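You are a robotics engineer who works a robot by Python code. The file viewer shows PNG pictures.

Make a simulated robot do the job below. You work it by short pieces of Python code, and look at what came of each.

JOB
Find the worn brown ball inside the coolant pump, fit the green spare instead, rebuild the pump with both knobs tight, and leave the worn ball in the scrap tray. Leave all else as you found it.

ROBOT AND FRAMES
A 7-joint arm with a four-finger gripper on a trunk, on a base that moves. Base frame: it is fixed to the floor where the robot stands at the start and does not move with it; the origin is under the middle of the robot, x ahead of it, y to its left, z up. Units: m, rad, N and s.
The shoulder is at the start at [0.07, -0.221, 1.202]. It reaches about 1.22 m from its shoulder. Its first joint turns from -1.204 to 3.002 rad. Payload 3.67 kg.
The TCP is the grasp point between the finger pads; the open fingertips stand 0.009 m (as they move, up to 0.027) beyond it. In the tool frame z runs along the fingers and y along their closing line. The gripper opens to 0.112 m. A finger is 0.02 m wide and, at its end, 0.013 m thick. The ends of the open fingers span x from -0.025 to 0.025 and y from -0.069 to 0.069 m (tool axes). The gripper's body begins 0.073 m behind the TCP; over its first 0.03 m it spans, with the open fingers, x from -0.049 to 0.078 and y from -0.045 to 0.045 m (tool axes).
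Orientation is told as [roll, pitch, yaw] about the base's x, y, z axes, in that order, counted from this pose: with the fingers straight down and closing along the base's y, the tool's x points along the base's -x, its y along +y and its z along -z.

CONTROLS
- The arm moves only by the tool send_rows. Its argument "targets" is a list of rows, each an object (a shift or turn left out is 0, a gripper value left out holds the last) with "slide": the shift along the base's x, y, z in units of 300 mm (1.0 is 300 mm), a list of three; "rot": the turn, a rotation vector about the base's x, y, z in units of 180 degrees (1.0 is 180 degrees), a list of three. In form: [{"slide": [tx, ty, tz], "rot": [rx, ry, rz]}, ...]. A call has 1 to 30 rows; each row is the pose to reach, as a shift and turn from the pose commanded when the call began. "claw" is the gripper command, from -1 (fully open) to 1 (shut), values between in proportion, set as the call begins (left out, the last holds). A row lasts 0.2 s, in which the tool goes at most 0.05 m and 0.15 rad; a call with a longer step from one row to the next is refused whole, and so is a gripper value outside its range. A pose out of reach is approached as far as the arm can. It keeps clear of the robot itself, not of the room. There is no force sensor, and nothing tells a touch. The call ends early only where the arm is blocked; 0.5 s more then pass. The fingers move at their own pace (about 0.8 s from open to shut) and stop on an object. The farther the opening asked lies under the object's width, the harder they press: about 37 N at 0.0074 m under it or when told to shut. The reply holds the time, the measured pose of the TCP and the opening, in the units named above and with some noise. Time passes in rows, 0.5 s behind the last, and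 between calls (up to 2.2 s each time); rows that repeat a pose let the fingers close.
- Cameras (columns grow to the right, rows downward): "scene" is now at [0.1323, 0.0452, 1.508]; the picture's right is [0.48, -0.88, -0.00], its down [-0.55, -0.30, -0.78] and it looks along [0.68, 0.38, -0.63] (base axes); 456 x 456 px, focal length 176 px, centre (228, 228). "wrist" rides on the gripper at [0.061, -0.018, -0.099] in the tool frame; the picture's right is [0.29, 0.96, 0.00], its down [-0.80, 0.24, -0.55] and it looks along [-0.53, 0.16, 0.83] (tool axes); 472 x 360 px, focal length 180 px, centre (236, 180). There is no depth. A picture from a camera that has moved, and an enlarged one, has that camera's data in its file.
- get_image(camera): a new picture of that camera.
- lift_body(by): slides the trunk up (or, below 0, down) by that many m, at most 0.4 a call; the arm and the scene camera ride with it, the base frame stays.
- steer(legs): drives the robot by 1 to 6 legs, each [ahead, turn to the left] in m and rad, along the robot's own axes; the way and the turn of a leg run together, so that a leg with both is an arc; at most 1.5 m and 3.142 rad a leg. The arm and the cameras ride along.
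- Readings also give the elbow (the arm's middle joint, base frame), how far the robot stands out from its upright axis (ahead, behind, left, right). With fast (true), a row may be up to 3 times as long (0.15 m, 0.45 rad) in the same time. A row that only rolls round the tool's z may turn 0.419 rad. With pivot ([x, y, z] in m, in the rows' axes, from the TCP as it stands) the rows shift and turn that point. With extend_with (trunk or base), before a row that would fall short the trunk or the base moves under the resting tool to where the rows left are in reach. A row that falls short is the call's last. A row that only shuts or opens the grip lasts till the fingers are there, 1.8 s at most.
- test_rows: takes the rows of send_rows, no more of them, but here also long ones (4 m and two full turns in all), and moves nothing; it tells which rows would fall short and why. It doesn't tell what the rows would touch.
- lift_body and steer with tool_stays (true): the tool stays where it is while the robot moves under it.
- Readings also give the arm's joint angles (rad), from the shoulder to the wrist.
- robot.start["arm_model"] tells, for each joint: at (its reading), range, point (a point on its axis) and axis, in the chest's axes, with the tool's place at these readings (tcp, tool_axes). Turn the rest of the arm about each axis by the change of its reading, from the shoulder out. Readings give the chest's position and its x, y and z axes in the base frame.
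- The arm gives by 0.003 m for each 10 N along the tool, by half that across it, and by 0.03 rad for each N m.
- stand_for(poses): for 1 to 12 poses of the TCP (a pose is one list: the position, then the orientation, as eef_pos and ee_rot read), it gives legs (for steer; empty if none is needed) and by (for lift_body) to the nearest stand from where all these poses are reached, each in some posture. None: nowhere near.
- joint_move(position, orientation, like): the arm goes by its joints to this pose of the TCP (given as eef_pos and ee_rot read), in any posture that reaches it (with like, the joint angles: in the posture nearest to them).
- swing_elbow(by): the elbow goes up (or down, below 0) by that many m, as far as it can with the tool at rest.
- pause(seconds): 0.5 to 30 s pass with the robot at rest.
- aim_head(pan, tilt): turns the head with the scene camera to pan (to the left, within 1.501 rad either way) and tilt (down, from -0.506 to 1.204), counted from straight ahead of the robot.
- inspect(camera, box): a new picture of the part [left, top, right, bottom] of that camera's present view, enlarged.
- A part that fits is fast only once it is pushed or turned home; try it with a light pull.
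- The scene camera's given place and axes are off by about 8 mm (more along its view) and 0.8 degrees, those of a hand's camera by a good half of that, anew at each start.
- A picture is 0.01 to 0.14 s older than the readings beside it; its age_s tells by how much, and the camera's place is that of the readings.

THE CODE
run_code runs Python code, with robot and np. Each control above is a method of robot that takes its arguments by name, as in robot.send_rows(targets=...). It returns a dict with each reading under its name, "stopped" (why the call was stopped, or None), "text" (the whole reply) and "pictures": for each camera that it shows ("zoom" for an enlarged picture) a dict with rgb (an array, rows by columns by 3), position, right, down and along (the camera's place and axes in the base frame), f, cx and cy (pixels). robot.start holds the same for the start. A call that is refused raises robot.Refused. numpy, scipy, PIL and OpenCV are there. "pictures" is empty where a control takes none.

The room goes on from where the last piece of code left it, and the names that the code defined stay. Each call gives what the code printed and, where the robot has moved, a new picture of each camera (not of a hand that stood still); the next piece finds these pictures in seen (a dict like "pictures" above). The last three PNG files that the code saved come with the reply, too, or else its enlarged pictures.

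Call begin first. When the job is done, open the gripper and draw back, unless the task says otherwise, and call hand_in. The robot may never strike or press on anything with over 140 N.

Request:
begin()

```text
The code runs in /workdir/runs/start0.
time: 0.0
eef_pos: [0.448, 0.2959, 1.144]
ee_rot: [-0.001, -0.001, -0.001]
finger_gap: 0.1121
joint angles: [2.04, -0.026, 1.522, 1.845, 2.012, 1.395, -1.321]
elbow: [0.5327, -0.1702, 1.4356]
trunk travel left (down, up): [-0.65, 0.19]
robot x, y, heading: [-0.0025, -0.0015, -0.002]
stands out: [0.623, 0.28, 0.375, 0.3]
chest position: [-0.0007, 0.0003, 1.2017]
chest axes: [[1.0, 0.0, -0.0002], [0.0, 1.0, 0.0001], [0.0002, -0.0001, 1.0]]
head pan, tilt: [0.504, 0.682]
at 0 s; pictures: scene, wrist
```

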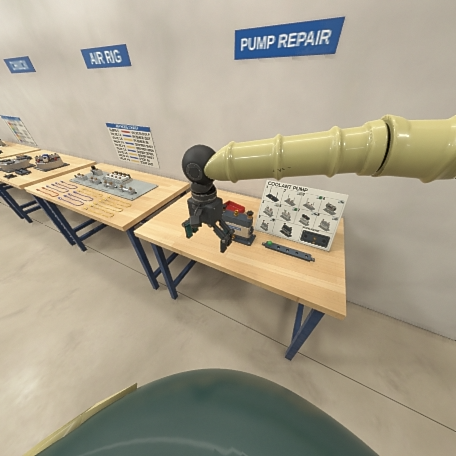

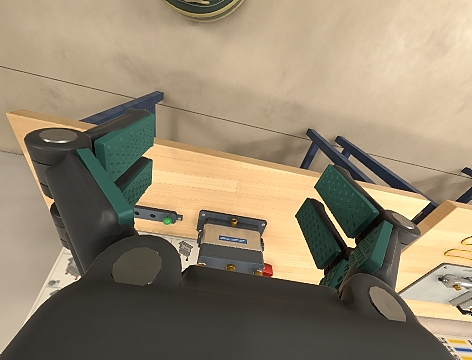

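```python
print(robot.start.keys())
print(robot.start['arm_model'])
for k,v in robot.start['pictures'].items():
    print(k,{a:b for a,b in v.items() if a!='rgb'})
r=robot.inspect(camera='scene',box=[250,170,350,270])
print(r['text'])
r=robot.inspect(camera='scene',box=[200,180,290,270])
r=robot.inspect(camera='wrist',box=[130,180,290,300])
```

```text
dict_keys(['stopped', 'text', 'time', 'eef_pos', 'ee_rot', 'finger_gap', 'joint angles', 'elbow', 'trunk travel left (down, up)', 'robot x, y, heading', 'stands out', 'chest position', 'chest axes', 'head pan, tilt', 'pictures', 'arm_model'])
{'at': [2.04081, -0.02548, 1.52175, 1.84499, 2.01202, 1.39417, -1.32174], 'range': [[-1.15192, 2.96706], [-0.40143, 2.56563], [-2.56563, 2.56563], [0.03491, 2.51327], [-2.86234, 2.86234], [-2.00713, 2.00713], [-3.00197, 3.00197]], 'point': [[0.0698, -0.1361, 0.0001], [0.0698, -0.2214, 0.0001], [0.2088, -0.2174, 0.0708], [0.5332, -0.1717, 0.2336], [0.5274, -0.0143, 0.222], [0.4485, 0.2972, 0.1646], [0.4486, 0.2972, 0.1096]], 'axis': [[0.0, -1.0, 0.0001], [0.4531, -0.0001, -0.8914], [0.8912, 0.0255, 0.453], [-0.4537, 0.0491, 0.8898], [-0.2417, 0.9543, -0.1758], [-0.9694, -0.2456, -0.0007], [0.0007, 0.0001, -1.0]], 'slides': [False, False, False, False, False, False, False], 'tcp': [0.4487, 0.2972, -0.0569], 'tool_axes': [[-1.0, 0.0008, -0.0007], [0.0008, 1.0, 0.0001], [0.0007, 0.0001, -1.0]]}
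scene {'position': array([0.1323, 0.0452, 1.508 ]), 'right': array([ 4.831e-01, -8.756e-01, -1.000e-04]), 'down': array([-0.5519, -0.3044, -0.7764]), 'along': array([ 0.6797,  0.3751, -0.6303]), 'f': 175.6, 'cx': 228.0, 'cy': 228.0, 'age_s': 0.117}
wrist {'position': array([0.3886, 0.2781, 1.2453]), 'right': array([-2.866e-01,  9.580e-01, -2.000e-04]), 'down': array([0.7965, 0.2384, 0.5557]), 'along': array([ 0.5324,  0.1592, -0.8314]), 'f': 180.3, 'cx': 236.0, 'cy': 180.0, 'age_s': 0.11}
4.56 times; it has an f, cx and cy of its own
at 0 s; pictures: 002_zoom.png, 003_zoom.png, 004_zoom.png
```

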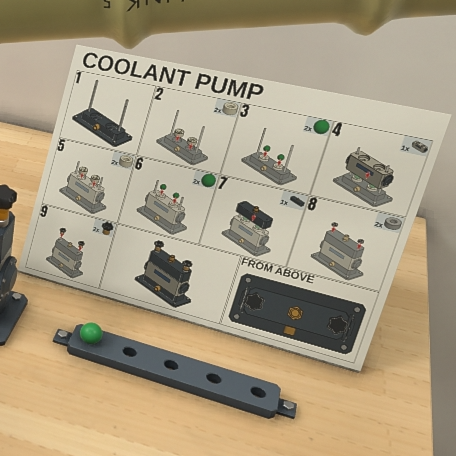

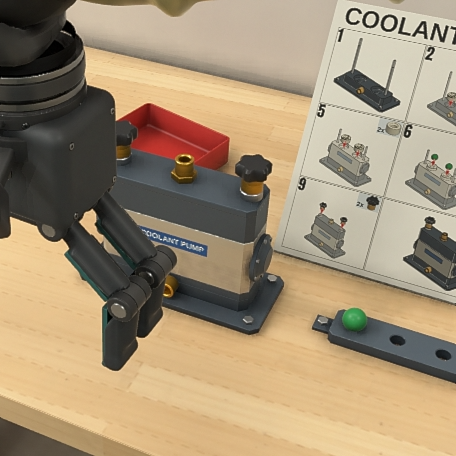

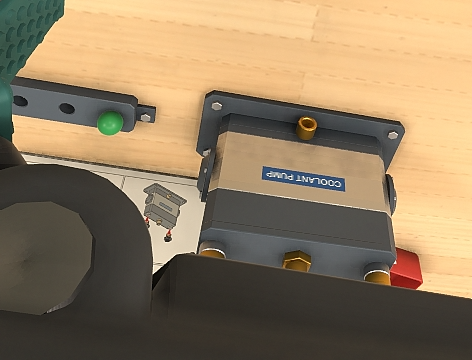

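```python
from PIL import Image
import cv2
from scipy.spatial.transform import Rotation as R
def ray(p,u,v):
    d=p['along']+p['right']*(u-p['cx'])/p['f']+p['down']*(v-p['cy'])/p['f']
    return np.array(p['position']),d/np.linalg.norm(d)
def tri(*obs):
    A=np.zeros((3,3));b=np.zeros(3)
    for p,u,v in obs:
        o,d=ray(p,u,v);M=np.eye(3)-np.outer(d,d);A+=M;b+=M@o
    x=np.linalg.solve(A,b)
    res=[np.linalg.norm(np.cross(x-ray(p,u,v)[0],ray(p,u,v)[1])) for p,u,v in obs]
    return x.round(4),np.round(res,4)
def onz(p,u,v,z):
    o,d=ray(p,u,v);return (o+d*(z-o[2])/d[2]).round(4)
def proj(p,X):
    d=np.array(X)-p['position'];z=d@p['along']
    return np.array([p['cx']+p['f']*(d@p['right'])/z,p['cy']+p['f']*(d@p['down'])/z]).round(1)
def zoom(cam,box):
    return robot.inspect(camera=cam,box=[int(b) for b in box])['pictures']['zoom']
a=zoom('scene',[200,180,290,270]); b=zoom('wrist',[130,180,290,300])
print('ball',tri((a,355,319),(b,110,123)))
print('bolt',tri((a,247,319),(b,217,105)))
print('brass',tri((a,183,160),(b,296,267)))
z1=zoom('scene',[258,180,304,226]);z2=zoom('scene',[298,188,348,238]);z3=zoom('scene',[255,205,335,255])
```

```text
ball (array([0.8836, 0.1853, 0.8144]), array([0.0042, 0.0042]))
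bolt (array([0.8437, 0.2981, 0.7937]), array([0.0028, 0.0028]))
brass (array([0.8899, 0.4104, 0.9477]), array([0.0003, 0.0003]))
at 0 s; pictures: 007_zoom.png, 008_zoom.png, 009_zoom.png
```

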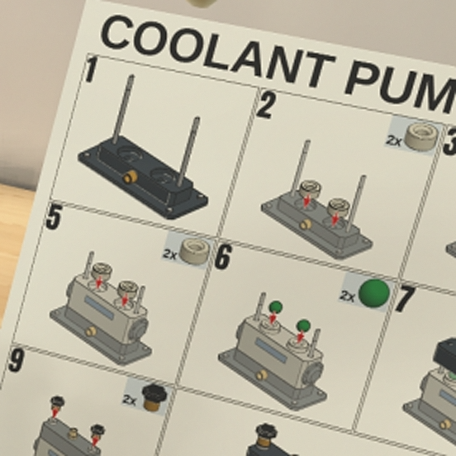

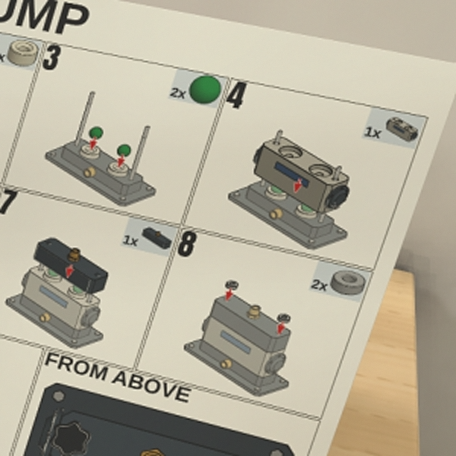

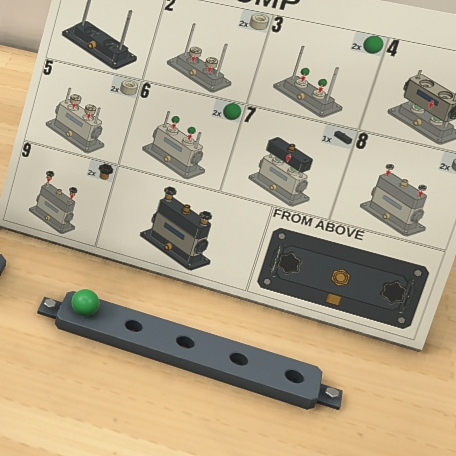

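```python
s=robot.start['pictures']['scene'];w=robot.start['pictures']['wrist']
print('corner right-front',tri((s,346,316),(w,6,112)))
for z in (0.77,0.78,0.79):
    print(z,[onz(s,*p,z) for p in [(346,316),(135,232),(344,220),(190,190)]])
    print([onz(w,*p,z) for p in [(6,112),(420,200),(250,163)]])
print(robot.stand_for(poses=[[0.89,0.41,0.95,0,0,0],[0.89,0.41,1.1,0,0,0],[0.88,0.0,0.8,0,0,0],[0.7,0.6,0.8,0,0,0]]))
z=zoom('scene',[120,150,360,390])
```

```text
corner right-front (array([ 0.6388, -0.2087,  0.8036]), array([0.003, 0.003]))
0.77 [array([ 0.6591, -0.2196,  0.77  ]), array([0.6007, 0.9927, 0.77  ]), array([ 1.4024, -0.1898,  0.77  ]), array([1.2412, 1.0517, 0.77  ])]
[array([ 0.6615, -0.2484,  0.77  ]), array([0.5912, 0.9962, 0.77  ]), array([0.6226, 0.3916, 0.77  ])]
0.78 [array([ 0.652, -0.216,  0.78 ]), array([0.5944, 0.9799, 0.78  ]), array([ 1.3852, -0.1866,  0.78  ]), array([1.2262, 1.0381, 0.78  ])]
[array([ 0.6558, -0.2373,  0.78  ]), array([0.587 , 0.9811, 0.78  ]), array([0.6176, 0.3892, 0.78  ])]
0.79 [array([ 0.6449, -0.2125,  0.79  ]), array([0.588 , 0.9671, 0.79  ]), array([ 1.368 , -0.1834,  0.79  ]), array([1.2112, 1.0244, 0.79  ])]
[array([ 0.65  , -0.2262,  0.79  ]), array([0.5827, 0.966 , 0.79  ]), array([0.6127, 0.3869, 0.79  ])]
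{'stopped': None, 'text': 'legs: [[0.0, 0.983], [0.2704, 0.0], [0.0, -0.983]]\nby: 0.0', 'legs': [[0.0, 0.983], [0.2704, 0.0], [0.0, -0.983]], 'by': 0.0, 'pictures': {}}
at 0 s; pictures: scene, wrist, 011_zoom.png
```

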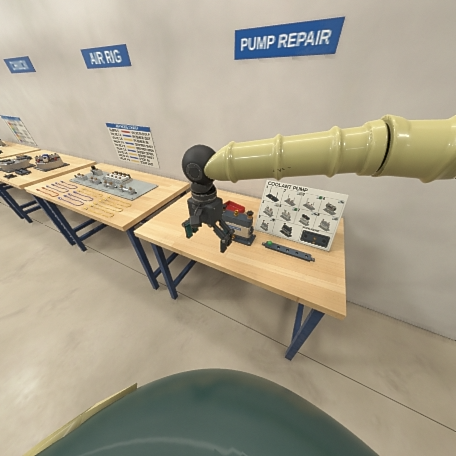

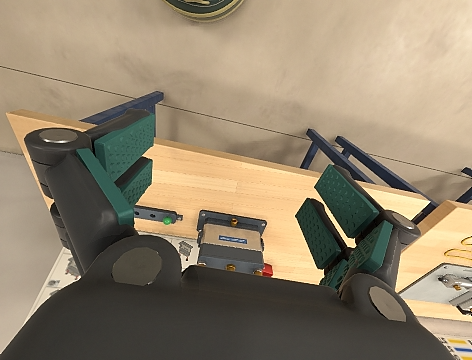

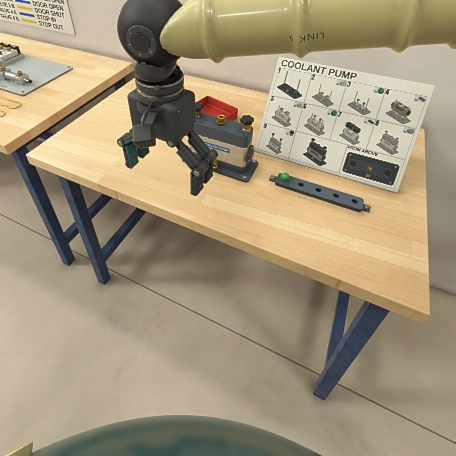

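```python
tx,ty=0.22,0.42
ang=np.arctan2(ty,tx);d=np.hypot(tx,ty)
r=robot.steer(legs=[[0,ang],[d,0],[0,-ang+0.045]])
print(r['text'])
r=robot.aim_head(pan=-0.05,tilt=0.8)
print(r['text'])
```

```text
time: 8.1
eef_pos: [0.6534, 0.7358, 1.1449]
ee_rot: [0.003, 0.0, 0.044]
finger_gap: 0.1121
joint angles: [2.04, -0.024, 1.522, 1.847, 2.012, 1.393, -1.321]
elbow: [0.7587, 0.2711, 1.4367]
trunk travel left (down, up): [-0.65, 0.19]
robot x, y, heading: [0.22, 0.4171, 0.045]
stands out: [0.623, 0.28, 0.374, 0.3]
chest position: [0.2184, 0.4177, 1.2016]
chest axes: [[0.999, 0.0451, -0.0001], [-0.0451, 0.999, 0.0004], [0.0001, -0.0004, 1.0]]
head pan, tilt: [0.504, 0.682]
time: 9.5
eef_pos: [0.6534, 0.7362, 1.1448]
ee_rot: [0.002, 0.0, 0.044]
finger_gap: 0.1121
joint angles: [2.04, -0.024, 1.522, 1.847, 2.012, 1.395, -1.321]
elbow: [0.7587, 0.2711, 1.4367]
trunk travel left (down, up): [-0.65, 0.19]
robot x, y, heading: [0.22, 0.4171, 0.045]
stands out: [0.623, 0.28, 0.375, 0.3]
chest position: [0.2184, 0.4181, 1.2016]
chest axes: [[0.999, 0.0452, -0.0002], [-0.0452, 0.999, 0.0001], [0.0002, -0.0001, 1.0]]
head pan, tilt: [-0.051, 0.798]
at 10 s; pictures: scene, wrist
```

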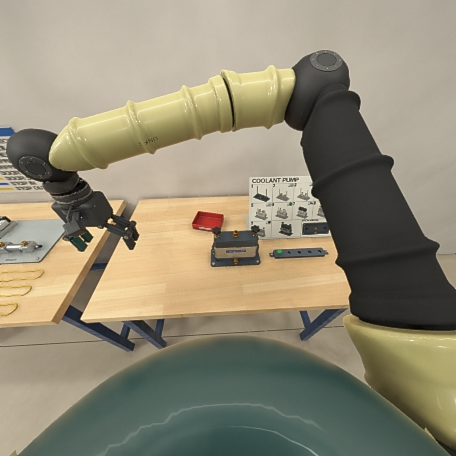

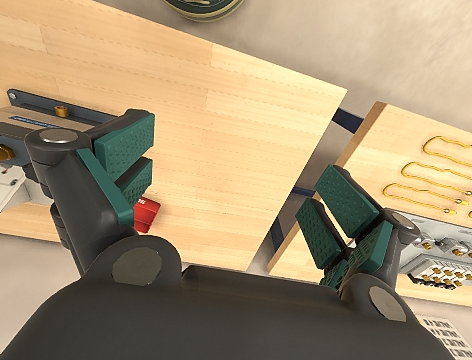

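```python
S1=zoom('scene',[198,205,274,281]);S2=zoom('scene',[262,215,338,291]);S3=zoom('scene',[245,170,325,250])
print({a:b for a,b in S1.items() if a!='rgb'})
```

```text
{'position': array([0.3562, 0.4206, 1.4974]), 'right': array([-6.1e-03, -1.0e+00, -1.0e-04]), 'down': array([-0.716 ,  0.0044, -0.6981]), 'along': array([ 0.6981, -0.0042, -0.716 ]), 'f': 1053.7, 'cx': 180.0, 'cy': 138.0, 'age_s': 0.129}
at 10 s; pictures: 016_zoom.png, 017_zoom.png, 018_zoom.png
```

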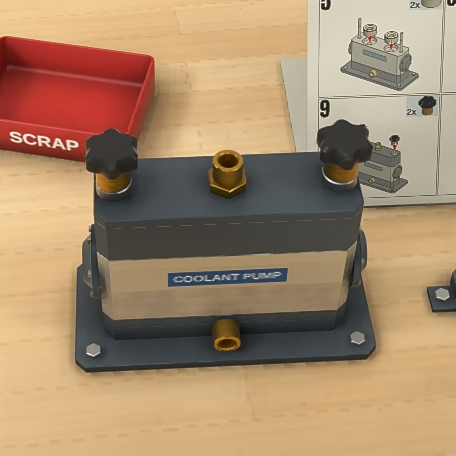

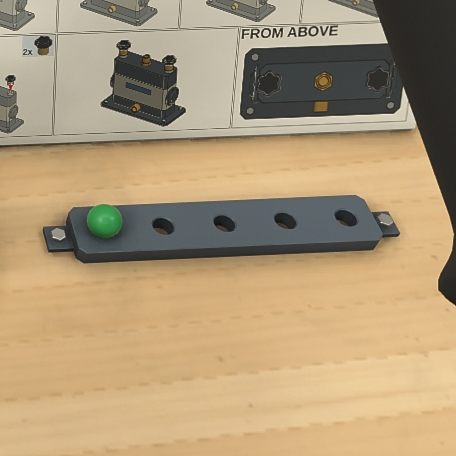

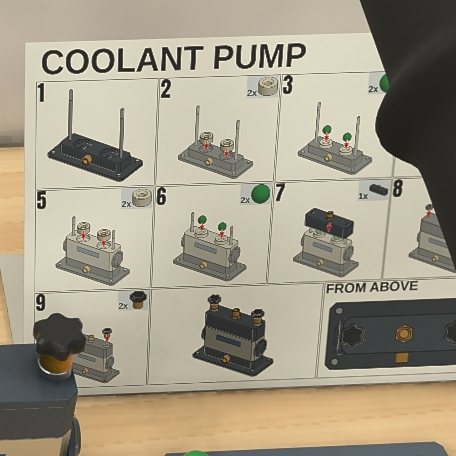

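```python
R0=np.diag([-1.,1,-1])
def rpy2R(r): return R.from_euler('xyz',r).as_matrix()@R0
def R2rpy(M): return R.from_matrix(M@R0.T).as_euler('xyz')
class St: pass
st=St()
def sync(r):
    st.p=np.array(r['eef_pos'],float);st.R=rpy2R(r['ee_rot']);st.last=r
def show(r):
    print('t',r['time'],'pos',r['eef_pos'],'rot',r['ee_rot'],'gap',r['finger_gap'],'stop',r['stopped'],'q',r['joint angles'])
def mkrows(way,step=0.03,rstep=0.12,hold=0):
    # way: list of (pos,Rm) absolute -> list of absolute poses
    out=[];p0,Rm0=st.p,st.R
    for p,Rm in way:
        p=np.array(p,float)
        rv=R.from_matrix(Rm@Rm0.T).as_rotvec()
        n=max(1,int(np.ceil(np.linalg.norm(p-p0)/step-1e-6)),int(np.ceil(np.linalg.norm(rv)/rstep-1e-6)))
        for i in range(1,n+1):
            out.append((p0+(p-p0)*i/n,R.from_rotvec(rv*i/n).as_matrix()@Rm0))
        p0,Rm0=p,Rm
    out+= [out[-1]]*hold
    return out
def torows(poses):
    return [{'slide':((p-st.p)/0.3).tolist(),'rot':(R.from_matrix(Rm@st.R.T).as_rotvec()/np.pi).tolist()} for p,Rm in poses]
def run(poses,claw=None,quiet=False):
    i=0
    while i<len(poses):
        ch=[]
        for P in poses[i:i+30]:
            if ch and R.from_matrix(P[1]@st.R.T).magnitude()>3.0: break
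            ch.append(P)
        kw={} if claw is None else {'claw':float(claw)}
        r=robot.send_rows(targets=torows(ch),**kw)
        st.last=r
        if r['stopped']:
            print('STOPPED',r['text']);sync(r);return r
        st.p,st.R=ch[-1][0].copy(),ch[-1][1].copy();i+=len(ch)
    if not quiet:
        show(r);print('   err',((np.array(r['eef_pos'])-st.p)*1000).round(1),'mm',(R.from_matrix(rpy2R(r['ee_rot'])@st.R.T).as_rotvec()).round(3))
    return r
def go(p=None,rpy=None,claw=None,step=0.03,rstep=0.12,hold=0,quiet=False):
    p=st.p if p is None else p
    Rm=st.R if rpy is None else (rpy2R(rpy) if np.ndim(rpy)==1 else rpy)
    return run(mkrows([(p,Rm)],step,rstep,hold),claw,quiet)
def test(way):
    return robot.test_rows(targets=torows([(np.array(p,float),rpy2R(q)) for p,q in way]))['text']
sync(r)
print(test([([0.80,0.41,1.10],[0,0,0.045])]))
r=go([0.78,0.41,1.10],[0,0,0.045])
print(r['text'])
```

```text
every row is in reach
t 12.5 pos [0.7796, 0.4099, 1.0984] rot [0.0, 0.0, 0.045] gap 0.1121 stop None q [1.977, 0.648, 1.382, 2.157, 1.874, 1.447, -1.681]
   err [-0.4 -0.1 -1.6] mm [0. 0. 0.]
time: 12.5
eef_pos: [0.7796, 0.4099, 1.0984]
ee_rot: [0.0, 0.0, 0.045]
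finger_gap: 0.1121
joint angles: [1.977, 0.648, 1.382, 2.157, 1.874, 1.447, -1.681]
elbow: [0.7152, -0.0665, 1.368]
joints allow a turn about the tool's z of: [5.411, -1.396]
trunk travel left (down, up): [-0.65, 0.19]
robot x, y, heading: [0.22, 0.4171, 0.045]
stands out: [0.61, 0.28, 0.3, 0.589]
chest position: [0.2178, 0.4195, 1.2029]
chest axes: [[0.999, 0.0452, 0.0], [-0.0452, 0.999, -0.0003], [0.0, 0.0003, 1.0]]
head pan, tilt: [-0.051, 0.798]
at 13 s; pictures: scene, wrist
```

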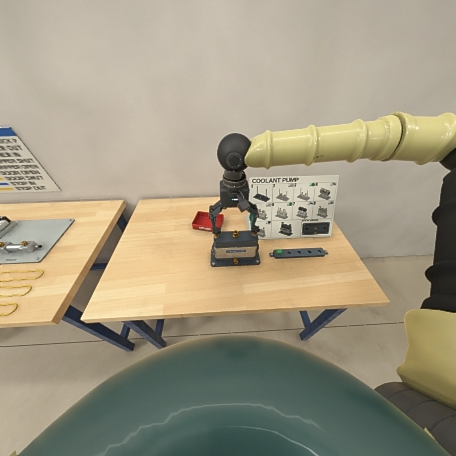

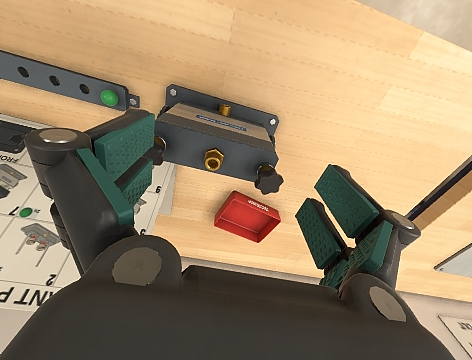

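```python
import time
t0=time.time()
A1=zoom('wrist',[140,70,300,192]); 
print(time.time()-t0,{a:b for a,b in A1.items() if a!='rgb'},A1['rgb'].shape)
A2=zoom('wrist',[0,30,160,152]);A3=zoom('wrist',[190,150,320,250])
```

```text
0.8356931209564209 {'position': array([0.7211, 0.3866, 1.1997]), 'right': array([-3.318e-01,  9.434e-01,  8.000e-04]), 'down': array([0.7855, 0.2759, 0.5539]), 'along': array([ 0.5223,  0.1843, -0.8325]), 'f': 531.8, 'cx': 283.2, 'cy': 324.6, 'age_s': 0.1} (360, 472, 3)
at 13 s; pictures: 022_zoom.png, 023_zoom.png, 024_zoom.png
```

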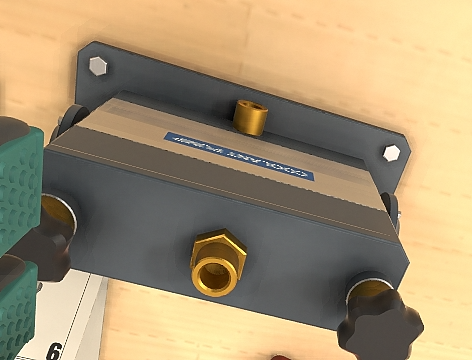

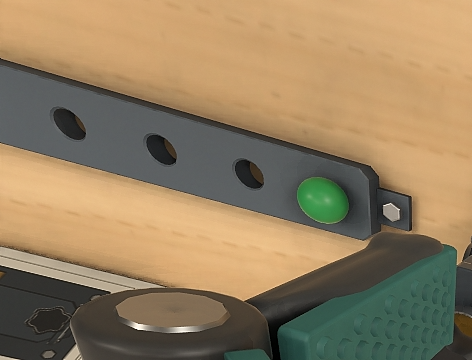

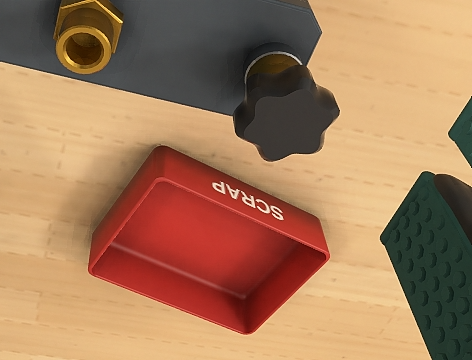

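```python
sc=seen['scene']
print('board TL',tri((s,266.5,179.8),(sc,249.5,177.3)))
print('board TR',tri((s,349,195),(sc,338.5,175)))
print('board BR',tri((s,329,251.5),(sc,331,237)))
print('knobL',tri((S1,111,146),(A3,288,120)))
print('brass',tri((S1,228,160),(A3,82,48)))
print('boltL',tri((S1,94,350),(A1,391,153)))
print('boltR',tri((S1,358,338),(A1,98,66)))
print('ball',tri((S2,104,221),(A2,322,200)))
print('tray FR',tri((S1,145,131),(A3,158,179)))
```

```text
board TL (array([1.0883, 0.3174, 1.0819]), array([0.0005, 0.0005]))
board TR (array([ 1.1097, -0.1043,  1.0819]), array([0.0018, 0.0018]))
board BR (array([ 0.9488, -0.1104,  0.8255]), array([0.0033, 0.0033]))
knobL (array([0.8233, 0.4643, 1.0162]), array([0.0043, 0.0043]))
brass (array([0.8415, 0.3902, 0.9806]), array([0.0051, 0.0051]))
boltL (array([0.7928, 0.4867, 0.8279]), array([0.0054, 0.0054]))
boltR (array([0.8134, 0.2833, 0.8046]), array([0.0034, 0.0034]))
ball (array([0.8632, 0.1702, 0.8114]), array([0.0001, 0.0001]))
tray FR (array([0.9185, 0.4482, 0.9392]), array([0.0089, 0.0089]))
at 13 s; pictures: none, as the robot has not moved
```

```python
def mosaic(rows=3):
    tiles=[];P=[]
    for j in range(rows):
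        row=[]
        for i in range(4):
            z=zoom('wrist',[118*i,90*j,118*(i+1),90*(j+1)]);row.append(z['rgb']);P.append(z)
        tiles.append(np.hstack(row))
    m=dict(P[0]);m['rgb']=np.vstack(tiles)
    return m
def meas(n=4):
    ps=[];rs=[]
    for i in range(n):
        r=robot.pause(seconds=0.5);ps.append(r['eef_pos']);rs.append(rpy2R(r['ee_rot']))
    return np.mean(ps,0),R.from_matrix(np.array(rs)).mean().as_matrix(),np.std(ps,0)
views=[]
def addview():
    p,Rm,sd=meas(3)
    m=mosaic();m['tp']=p;m['tR']=Rm;m['cp']=st.p.copy();m['cR']=st.R.copy();views.append(m)
    print(len(views)-1,p.round(4),R2rpy(Rm).round(4),sd.round(4))
    return m
m=addview()
print({a:b for a,b in m.items() if a!='rgb'})
for p,q in [([0.76,0.30,1.06],[0,0,0.6]),([0.86,0.24,1.10],[0,0,1.25]),([0.76,0.50,1.07],[0,0,-0.55])]:
    go(p,q,quiet=True);addview()
Image.fromarray(np.vstack([np.hstack([cv2.resize(v['rgb'],None,fx=.4,fy=.4,interpolation=cv2.INTER_AREA) for v in views[k:k+2]]) for k in (0,2)])).save('m.png')
```

```text
0 [0.7795 0.4083 1.0982] [-0.001  0.     0.044] [0. 0. 0.]
{'position': array([0.7213, 0.3871, 1.1988]), 'right': array([-0.3298,  0.9441,  0.0014]), 'down': array([0.7866, 0.274 , 0.5533]), 'along': array([ 0.522 ,  0.1836, -0.8329]), 'f': 721.1, 'cx': 944.0, 'cy': 720.0, 'age_s': 0.103, 'tp': array([0.77946667, 0.4083    , 1.09823333]), 'tR': array([[-9.99032156e-01, -4.39857820e-02,  4.39857967e-05],
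       [-4.39858040e-02,  9.99031657e-01, -9.99031990e-04],
       [-3.38813179e-21, -9.99999833e-04, -9.99999500e-01]]), 'cp': array([0.78, 0.41, 1.1 ]), 'cR': array([[-9.98987671e-01, -4.49848140e-02,  2.13283377e-20],
       [-4.49848140e-02,  9.98987671e-01, -8.32699134e-19],
       [ 9.92755175e-21, -9.37006280e-19, -1.00000000e+00]])}
1 [0.7597 0.299  1.0594] [-0.006  0.001  0.6  ] [0. 0. 0.]
2 [0.8372 0.252  1.0909] [1.000e-03 0.000e+00 1.105e+00] [0. 0. 0.]
3 [0.7388 0.511  1.061 ] [-0.001 -0.006 -0.694] [0. 0. 0.]
at 26 s; pictures: scene, wrist, m.png
```

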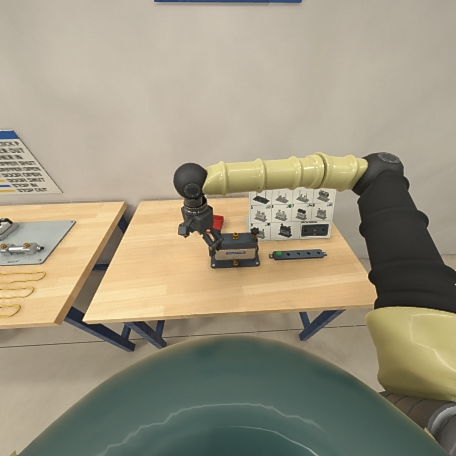

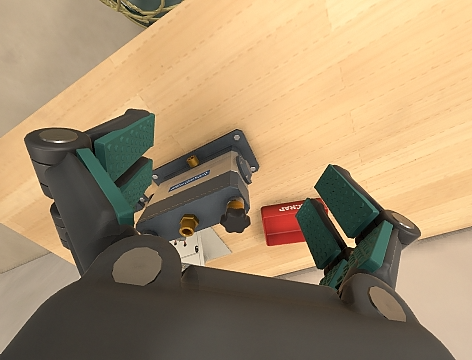

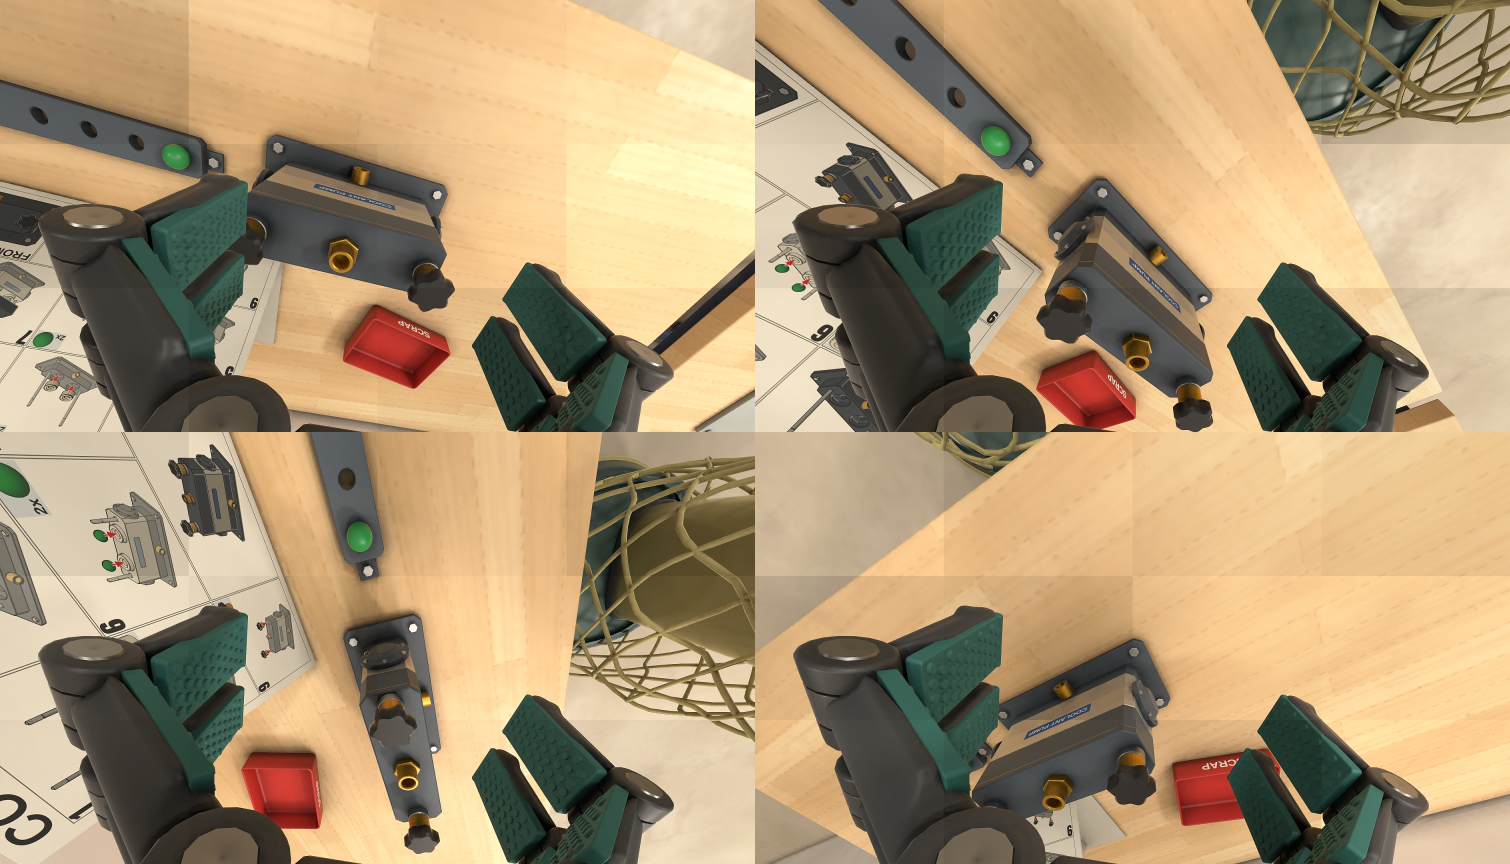

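```python
def run(poses,claw=None,quiet=False,tol=0.005):
    i=0
    while i<len(poses):
        ch=[]
        for P in poses[i:i+30]:
            if ch and R.from_matrix(P[1]@st.R.T).magnitude()>3.0: break
            ch.append(P)
        kw={} if claw is None else {'claw':float(claw)}
        r=robot.send_rows(targets=torows(ch),**kw)
        st.last=r
        ep=np.array(r['eef_pos'])-ch[-1][0];er=R.from_matrix(rpy2R(r['ee_rot'])@ch[-1][1].T).as_rotvec()
        first=r['text'].split('\n')[0]
        odd=[l for l in r['text'].split('\n') if l.split(':')[0] not in ('time','eef_pos','ee_rot','finger_gap','joint angles','elbow',"joints allow a turn about the tool's z of",'trunk travel left (down, up)','robot x, y, heading','stands out','chest position','chest axes','head pan, tilt')]
        if r['stopped'] or odd:
            print('STOPPED/ODD',r['stopped'],odd,'err',(ep*1000).round(1),er.round(3));show(r);sync(r);st.bad=True
            raise RuntimeError('move stopped')
        st.p,st.R=ch[-1][0].copy(),ch[-1][1].copy();i+=len(ch)
        if np.linalg.norm(ep)>tol or np.linalg.norm(er)>0.04: print('  LARGE err',(ep*1000).round(1),er.round(3))
    if not quiet:
        show(r);print('   err',(ep*1000).round(1),'mm',er.round(3))
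    return r
r=robot.pause(seconds=0.5);sync(r);print(r['text'])
way=[([0.86,0.56,1.10],[0,0,-1.4]),([0.92,0.50,1.14],[0,0,-2.3]),([0.90,0.40,1.16],[0,0,-3.1])]
print(test(way))
```

```text
time: 26.1
eef_pos: [0.7388, 0.511, 1.061]
ee_rot: [-0.001, -0.006, -0.694]
finger_gap: 0.1121
joint angles: [1.679, 0.44, 1.611, 2.145, 1.696, 1.593, -0.693]
elbow: [0.7876, 0.036, 1.2688]
trunk travel left (down, up): [-0.661, 0.179]
robot x, y, heading: [0.22, 0.4171, 0.045]
stands out: [0.63, 0.28, 0.3, 0.482]
chest position: [0.2186, 0.4186, 1.215]
chest axes: [[0.999, 0.0451, -0.0002], [-0.0451, 0.999, 0.0003], [0.0002, -0.0003, 1.0]]
head pan, tilt: [-0.051, 0.798]
every row is in reach
at 26 s; pictures: scene, wrist
```

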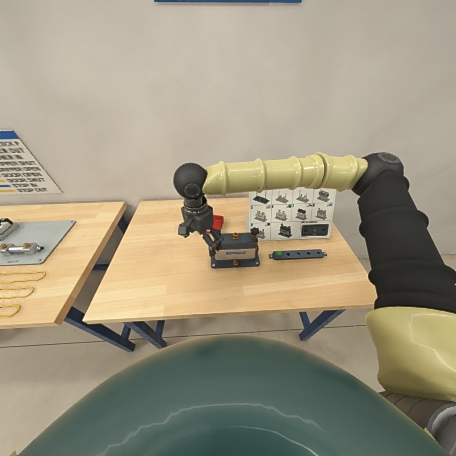

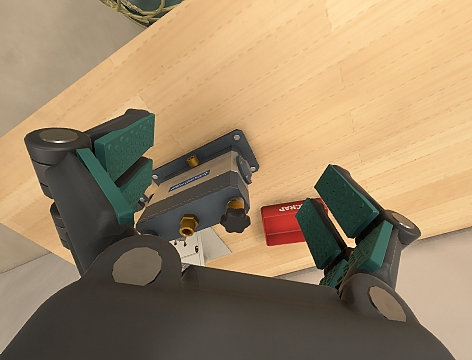

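```python
for p,q in [([0.80,0.54,1.10],[0,0,-1.0]),([0.86,0.55,1.08],[0,0,-1.6]),([0.92,0.49,1.12],[0,0,-2.3]),([0.91,0.40,1.13],[0,0,-3.05])]:
    go(p,q,quiet=True);addview()
def sheet(vs,name='m.png',f=.4):
    ims=[cv2.resize(v['rgb'],None,fx=f,fy=f,interpolation=cv2.INTER_AREA) for v in vs]
    if len(ims)%2: ims.append(ims[0]*0)
    Image.fromarray(np.vstack([np.hstack(ims[k:k+2]) for k in range(0,len(ims),2)])).save(name)
sheet(views[4:8])
```

```text
4 [0.7994 0.5413 1.1003] [-0.003  0.006 -0.998] [0. 0. 0.]
5 [0.8592 0.5508 1.0794] [ 0.005  0.004 -1.598] [0.0001 0.     0.    ]
6 [0.9176 0.4907 1.12  ] [-2.000e-03  7.000e-03 -2.296e+00] [0. 0. 0.]
7 [0.9089 0.4008 1.1299] [-2.000e-03  6.000e-03 -3.046e+00] [0. 0. 0.]
at 38 s; pictures: scene, wrist, m.png
```

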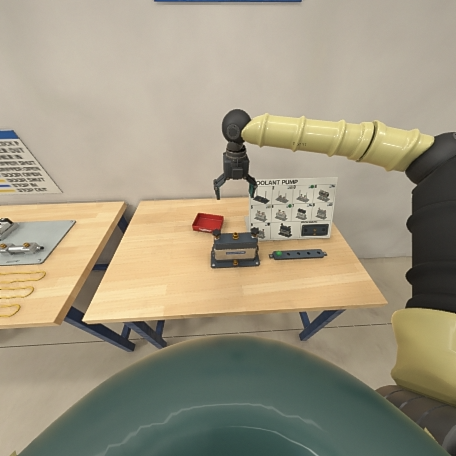

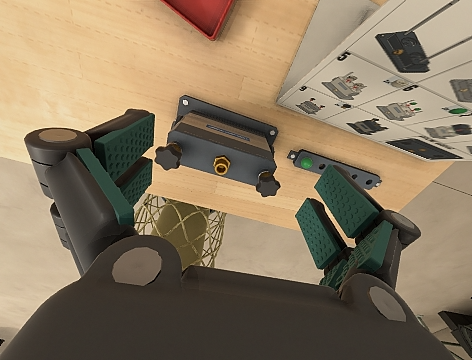

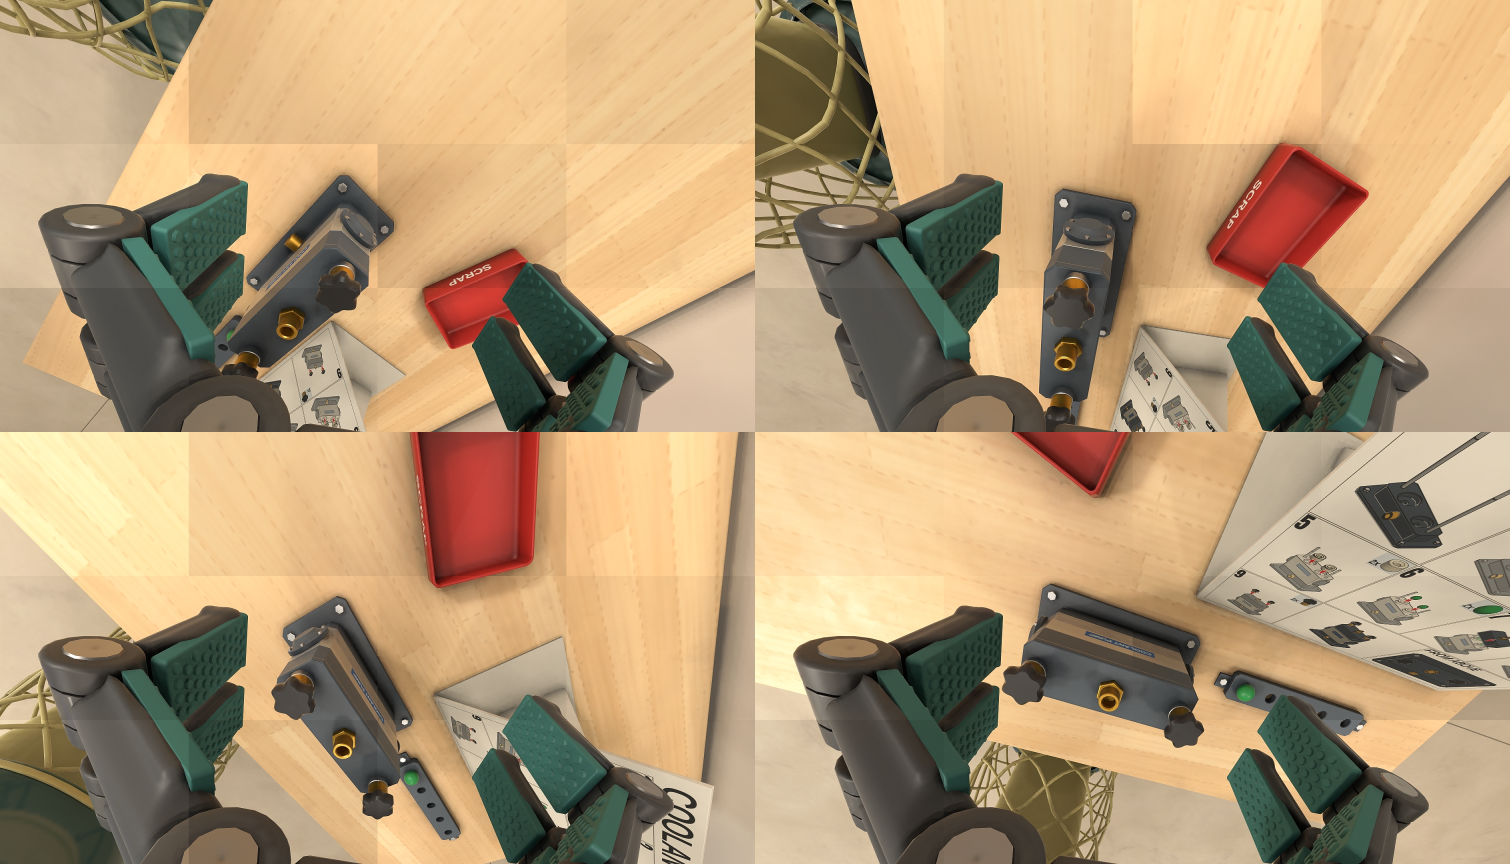

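```python
raw={0:dict(bFR=(278,147),bFL=(437,195),ball=(176,156),rb=(213,162),br=(341,263)),
1:dict(bFR=(347,192),bFL=(448,299),bRR=(302,236),ball=(240,141),rb=(273,165),br=(383,361)),
2:dict(bFR=(413,196),bRR=(353,210),bFL=(434,317),ball=(359,104),rb=(368,139),br=(408,350)),
3:dict(bFL=(379,220),bRL=(406,269),bFR=(248,284),br=(301,367)),
4:dict(bFL=(343,187),bRL=(385,224),bFR=(254,281),br=(287,329)),
5:dict(bFL=(309,203),bRL=(372,215),bRR=(348,333),br=(311,361)),
6:dict(bRL=(339,177),bFL=(292,204),bRR=(405,290),br=(342,318),ball=(411,346),rb=(403,328)),
7:dict(bRL=(297,163),bRR=(435,212),br=(353,269),ball=(490,261),rb=(468,250))}
obs=[(k,n,u*2.5+0.75,v*2.5+0.75) for k in raw for n,(u,v) in raw[k].items()]
def crops(obs,name='c.png',h=20,S=160,cols=8,marks=None):
    ims=[]
    for i,(k,n,u,v) in enumerate(obs):
        hh=h*2 if n in('br','ball') else h
        s=S/(2*hh)
        M=np.array([[s,0,S/2-0.5-s*(u-0.5)],[0,s,S/2-0.5-s*(v-0.5)]])
        im=cv2.warpAffine(views[k]['rgb'],M,(S,S),flags=cv2.INTER_CUBIC).copy()
        cv2.drawMarker(im,(S//2,S//2),(255,0,0),cv2.MARKER_CROSS,12,1)
        cv2.putText(im,f'{i} v{k} {n}',(2,12),0,0.45,(0,255,255),1)
        ims.append(im)
    while len(ims)%cols: ims.append(ims[0]*0)
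    Image.fromarray(np.vstack([np.hstack(ims[j:j+cols]) for j in range(0,len(ims),cols)])).save(name)
crops(obs)
```

```text
at 38 s; pictures: c.png
```

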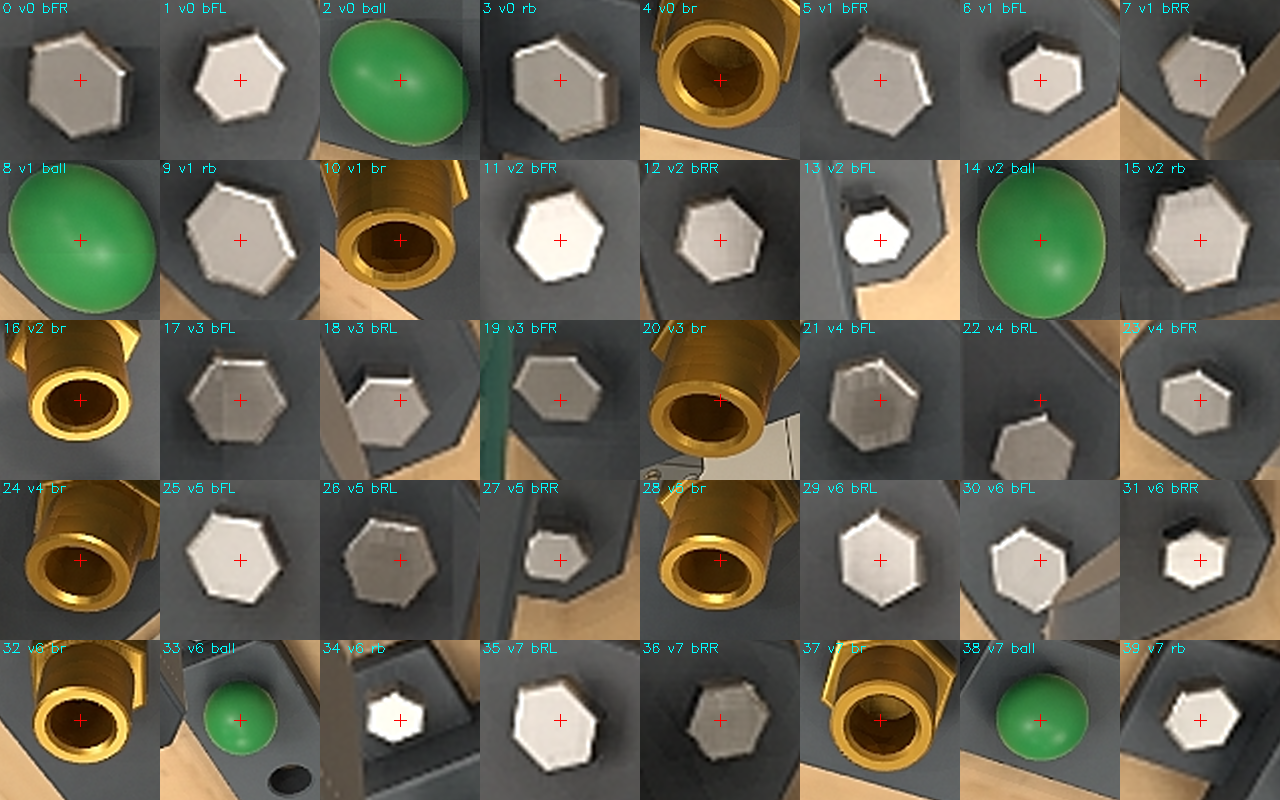

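```python
pk=[(76,85),(238,79),(400,82),(560,87),(718,75),(878,86),(1045,81),(1204,77),(82,238),(237,240),(395,247),(558,237),(719,240),(876,239),(1041,242),(1197,238),(79,405),(237,402),(388,412),(557,389),(705,417),(873,408),(1033,455),(1195,403),(77,572),(233,560),(389,563),(554,556),(713,571),(879,561),(1028,570),(1195,560),(81,727),(240,718),(395,719),(553,728),(728,721),(879,725),(1042,717),(1202,720)]
def refine(obs,pk,cols=8,S=160,h=20):
    out=[]
    for i,((k,n,u,v),q) in enumerate(zip(obs,pk)):
        if q is None: continue
        s=S/(2*(h*2 if n in('br','ball') else h))
        out.append((k,n,u+(q[0]+0.5-(i%cols)*S-S/2)/s,v+(q[1]+0.5-(i//cols)*S-S/2)/s))
    return out
OBS=refine(obs,pk)
from scipy.optimize import least_squares
v=views[0]
C0=v['tR'].T@(v['position']-v['tp']);RC0=v['tR'].T@np.array([v['right'],v['down'],v['along']]).T
RC0=R.from_matrix(RC0).as_matrix()
print(C0,RC0)
def BA(OBS,sp=0.0003,sr=0.0008,freef=False):
    names=sorted({o[1] for o in OBS});ks=sorted({o[0] for o in OBS})
    X0=[tri(*[(views[k],u,v) for k,n,u,v in OBS if n==nm])[0] for nm in names]
    def f(x):
        C=C0+x[:3];RC=R.from_rotvec(x[3:6]).as_matrix()@RC0;ff=721.1*(1+x[6])
        X=x[7:7+3*len(names)].reshape(-1,3);D=x[7+3*len(names):].reshape(-1,6);res=[]
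        for k,n,u,v in OBS:
            V=views[k];d=D[ks.index(k)];Rt=R.from_rotvec(d[3:]).as_matrix()@V['tR']
            q=(Rt@RC).T@(X[names.index(n)]-V['tp']-d[:3]-Rt@C)
            res+=[(944+ff*q[0]/q[2]-u)/0.5,(720+ff*q[1]/q[2]-v)/0.5]
        return np.r_[res,x[:3]/0.004,x[3:6]/0.01,x[6]/(0.01 if freef else 1e-5),(D[:,:3]/sp).ravel(),(D[:,3:]/sr).ravel()]
    so=least_squares(f,np.r_[np.zeros(7),np.ravel(X0),np.zeros(6*len(ks))],x_scale=1e-3)
    x=so.x;sd=np.sqrt(np.diag(np.linalg.inv(so.jac.T@so.jac)))
    print('rms px',np.sqrt(np.mean((so.fun[:2*len(OBS)]*0.5)**2)).round(3),'max',np.abs(so.fun[:2*len(OBS)]*.5).max().round(2))
    print('C',(C0+x[:3]).round(4),'drot',x[3:6].round(4),'df',x[6].round(4),'sd',sd[:7].round(4))
    X=dict(zip(names,x[7:7+3*len(names)].reshape(-1,3)))
    for n in X: print(n,X[n].round(4))
    print((x[7+3*len(names):].reshape(-1,6)*1000).round(2))
    return C0+x[:3],R.from_rotvec(x[3:6]).as_matrix()@RC0,X
CC,RCC,PT=BA(OBS)
for p,q in [([0.88,0.48,1.13],[0,0,-1.5]),([0.78,0.41,1.10],[0,0,0.0])]: go(p,q,quiet=True)
ways=[([0.84,0.40,1.08],[0,0.5,0.0]),([0.76,0.40,1.04],[0,-0.35,0.0]),([0.78,0.46,1.08],[-0.45,0,0.0])]
print(test(ways))
```

```text
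[ 0.05904287 -0.01872153 -0.100548  ] [[ 0.28795905 -0.79789554 -0.52956802]
 [ 0.95763983  0.23856399  0.16128601]
 [-0.00235353 -0.5535792   0.83279321]]
rms px 0.304 max 1.07
C [ 0.0618 -0.0178 -0.1014] drot [0.0006 0.0023 0.0128] df -0.0 sd [0.0006 0.0006 0.004  0.0006 0.0015 0.0029 0.    ]
bFL [0.7913 0.4908 0.8374]
bFR [0.8005 0.2956 0.8377]
bRL [0.8671 0.4944 0.8371]
bRR [0.8763 0.2991 0.8374]
ball [0.8433 0.1918 0.8487]
br [0.8338 0.3952 0.9937]
rb [0.8418 0.225  0.8349]
[[ 0.31 -0.23  0.28 -0.33 -0.7   0.59]
 [-0.04  0.39  0.06  0.84  0.45 -0.48]
 [ 0.14 -0.05 -0.25 -0.07 -0.37 -0.79]
 [-0.16  0.72 -0.23  0.79  1.04  0.34]
 [-0.33 -0.31  0.03 -0.54  0.27 -0.32]
 [-0.49 -0.4   0.26 -0.88  0.44 -0.55]
 [ 0.48  0.03 -0.42 -0.44 -0.89  0.69]
 [ 0.09 -0.16  0.26  0.25 -0.52  0.44]]
every row is in reach
at 44 s; pictures: scene, wrist
```

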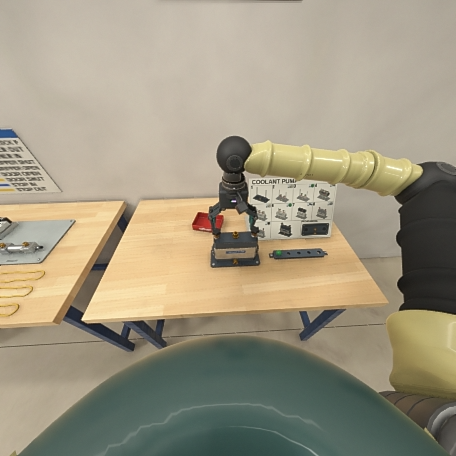

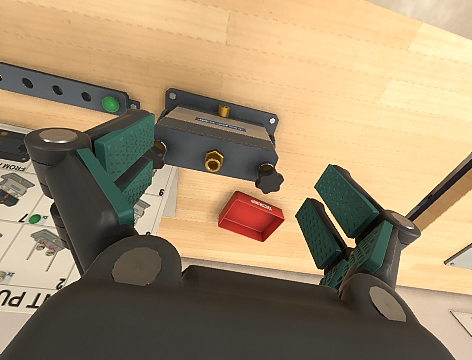

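```python
def cam(tp,tR,f,cx,cy,rgb=None):
    M=tR@RCC
    return dict(position=tp+tR@CC,right=M[:,0],down=M[:,1],along=M[:,2],f=f,cx=cx,cy=cy,rgb=rgb)
def vcam(k):
    V=views[k];return cam(V['tp'],V['tR'],721.1,944.,720.,V['rgb'])
for p,q in [([0.84,0.40,1.09],[0,0.5,0.0]),([0.74,0.40,1.06],[0,-0.45,0.0]),([0.78,0.44,1.09],[-0.5,0,0.0])]:
    go(p,q,quiet=True);addview()
go([0.78,0.41,1.10],[0,0,0.0])
obs2=[]
for k in (8,9,10):
    for n in ['bFL','bFR','ball','br','rb']:
        u,v=proj(vcam(k),PT[n])
        if 0<u<1888 and 0<v<1080: obs2.append((k,n,u,v))
crops(obs2);sheet(views[8:11])
```

```text
8 [0.8398 0.4013 1.0906] [0.006  0.5013 0.0073] [0. 0. 0.]
9 [0.7402 0.4013 1.0603] [-0.001 -0.441  0.004] [0.0001 0.     0.    ]
10 [0.7782 0.4416 1.0889] [-0.499  0.004 -0.001] [0.0001 0.     0.    ]
t 55.0 pos [0.7796, 0.4123, 1.0997] rot [-0.003, 0.002, 0.007] gap 0.1121 stop None q [1.962, 0.641, 1.389, 2.155, 1.868, 1.452, -1.634]
   err [-0.4  2.3 -0.3] mm [-0.003  0.002  0.007]
at 55 s; pictures: scene, wrist, c.png, m.png
```

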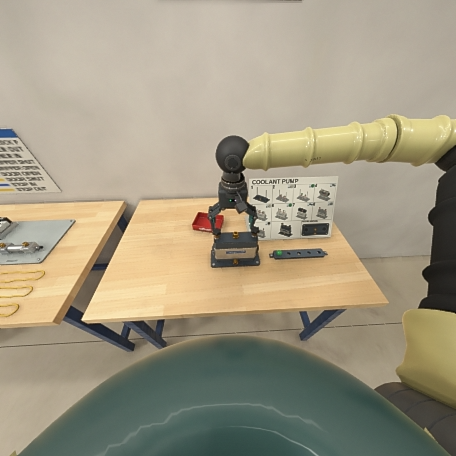

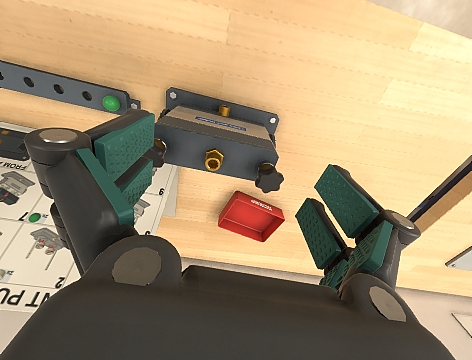

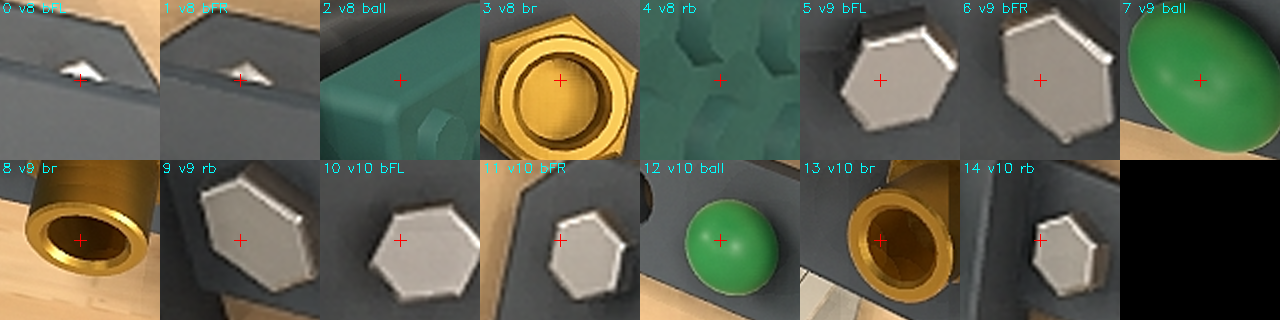

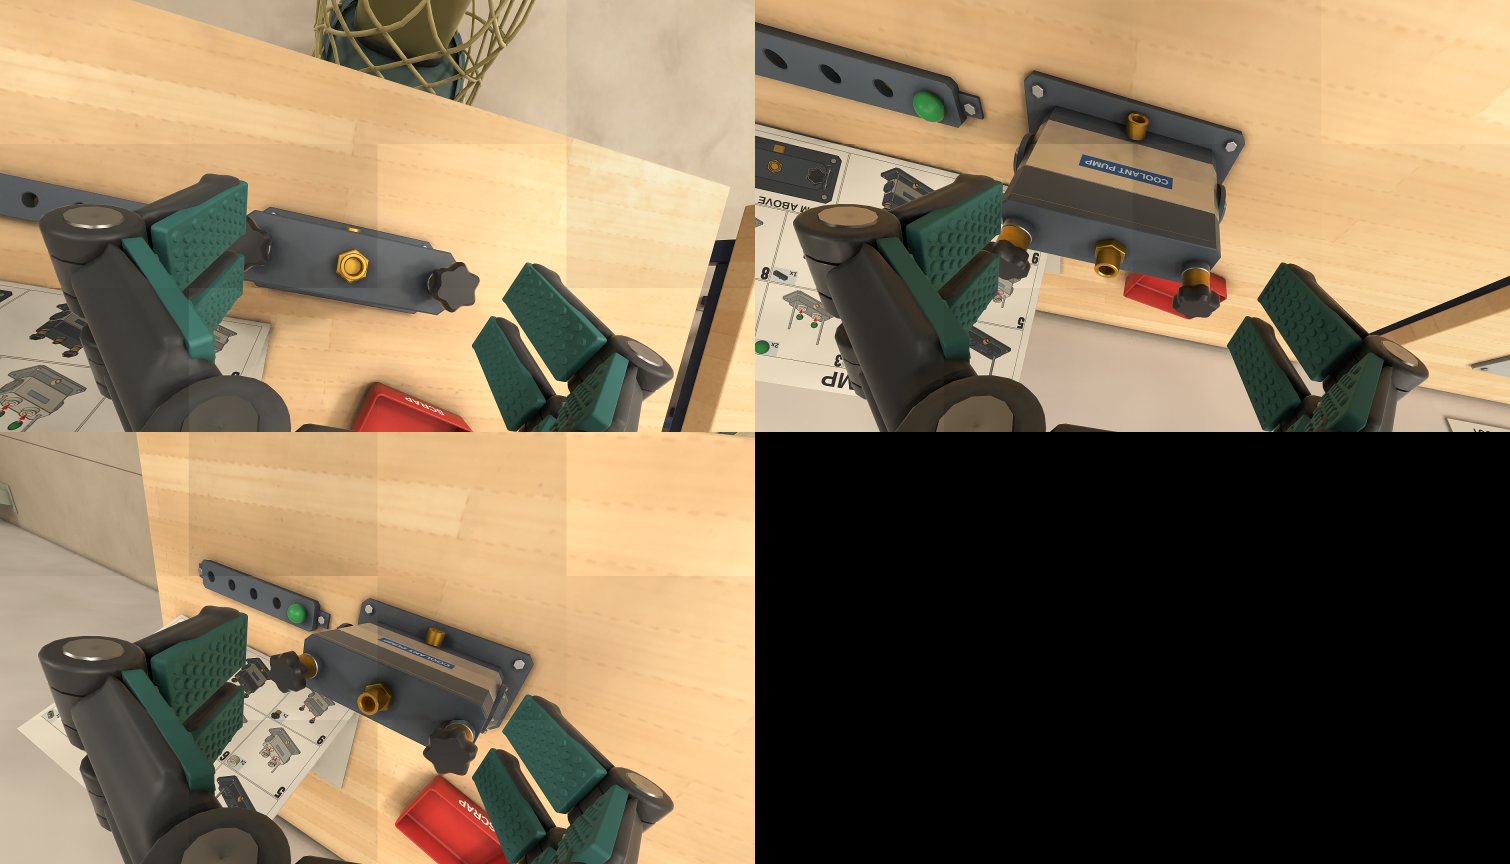

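```python
pk2=[None,None,None,(562,95),None,(896,86),(1058,78),(1206,74),(87,238),(254,234),(427,254),(586,256),(732,247),(898,248),(1064,255)]
OBS2=OBS+refine(obs2,pk2)
CC,RCC,PT=BA(OBS2)
```

```text
rms px 0.33 max 1.08
C [ 0.062  -0.019  -0.0979] drot [0.0005 0.003  0.0071] df 0.0 sd [0.0005 0.0004 0.0007 0.0005 0.0011 0.0017 0.    ]
bFL [0.7908 0.4909 0.8333]
bFR [0.8011 0.2954 0.8331]
bRL [0.8667 0.4949 0.8327]
bRR [0.877  0.2992 0.8328]
ball [0.8445 0.1913 0.8438]
br [0.8339 0.3954 0.9896]
rb [0.8429 0.2247 0.8301]
[[ 0.43  0.3   0.32  0.29 -0.97  0.43]
 [ 0.04  0.61  0.15  1.37  0.23 -0.78]
 [ 0.34  0.16 -0.07  0.55 -0.7  -1.01]
 [-0.1   0.86 -0.31  1.08  0.98  0.38]
 [-0.24 -0.16 -0.04 -0.24  0.16 -0.24]
 [-0.47 -0.33  0.2  -0.74  0.45 -0.51]
 [ 0.48 -0.02 -0.43 -0.44 -0.83  0.84]
 [ 0.01 -0.36  0.29  0.07 -0.36  0.62]
 [ 0.01 -0.16 -0.01 -0.12 -0.01  0.01]
 [-0.52 -0.37 -0.33 -0.59  1.19  0.84]
 [ 0.02 -0.53  0.25 -1.25 -0.33 -0.67]]
at 55 s; pictures: none, as the robot has not moved
```

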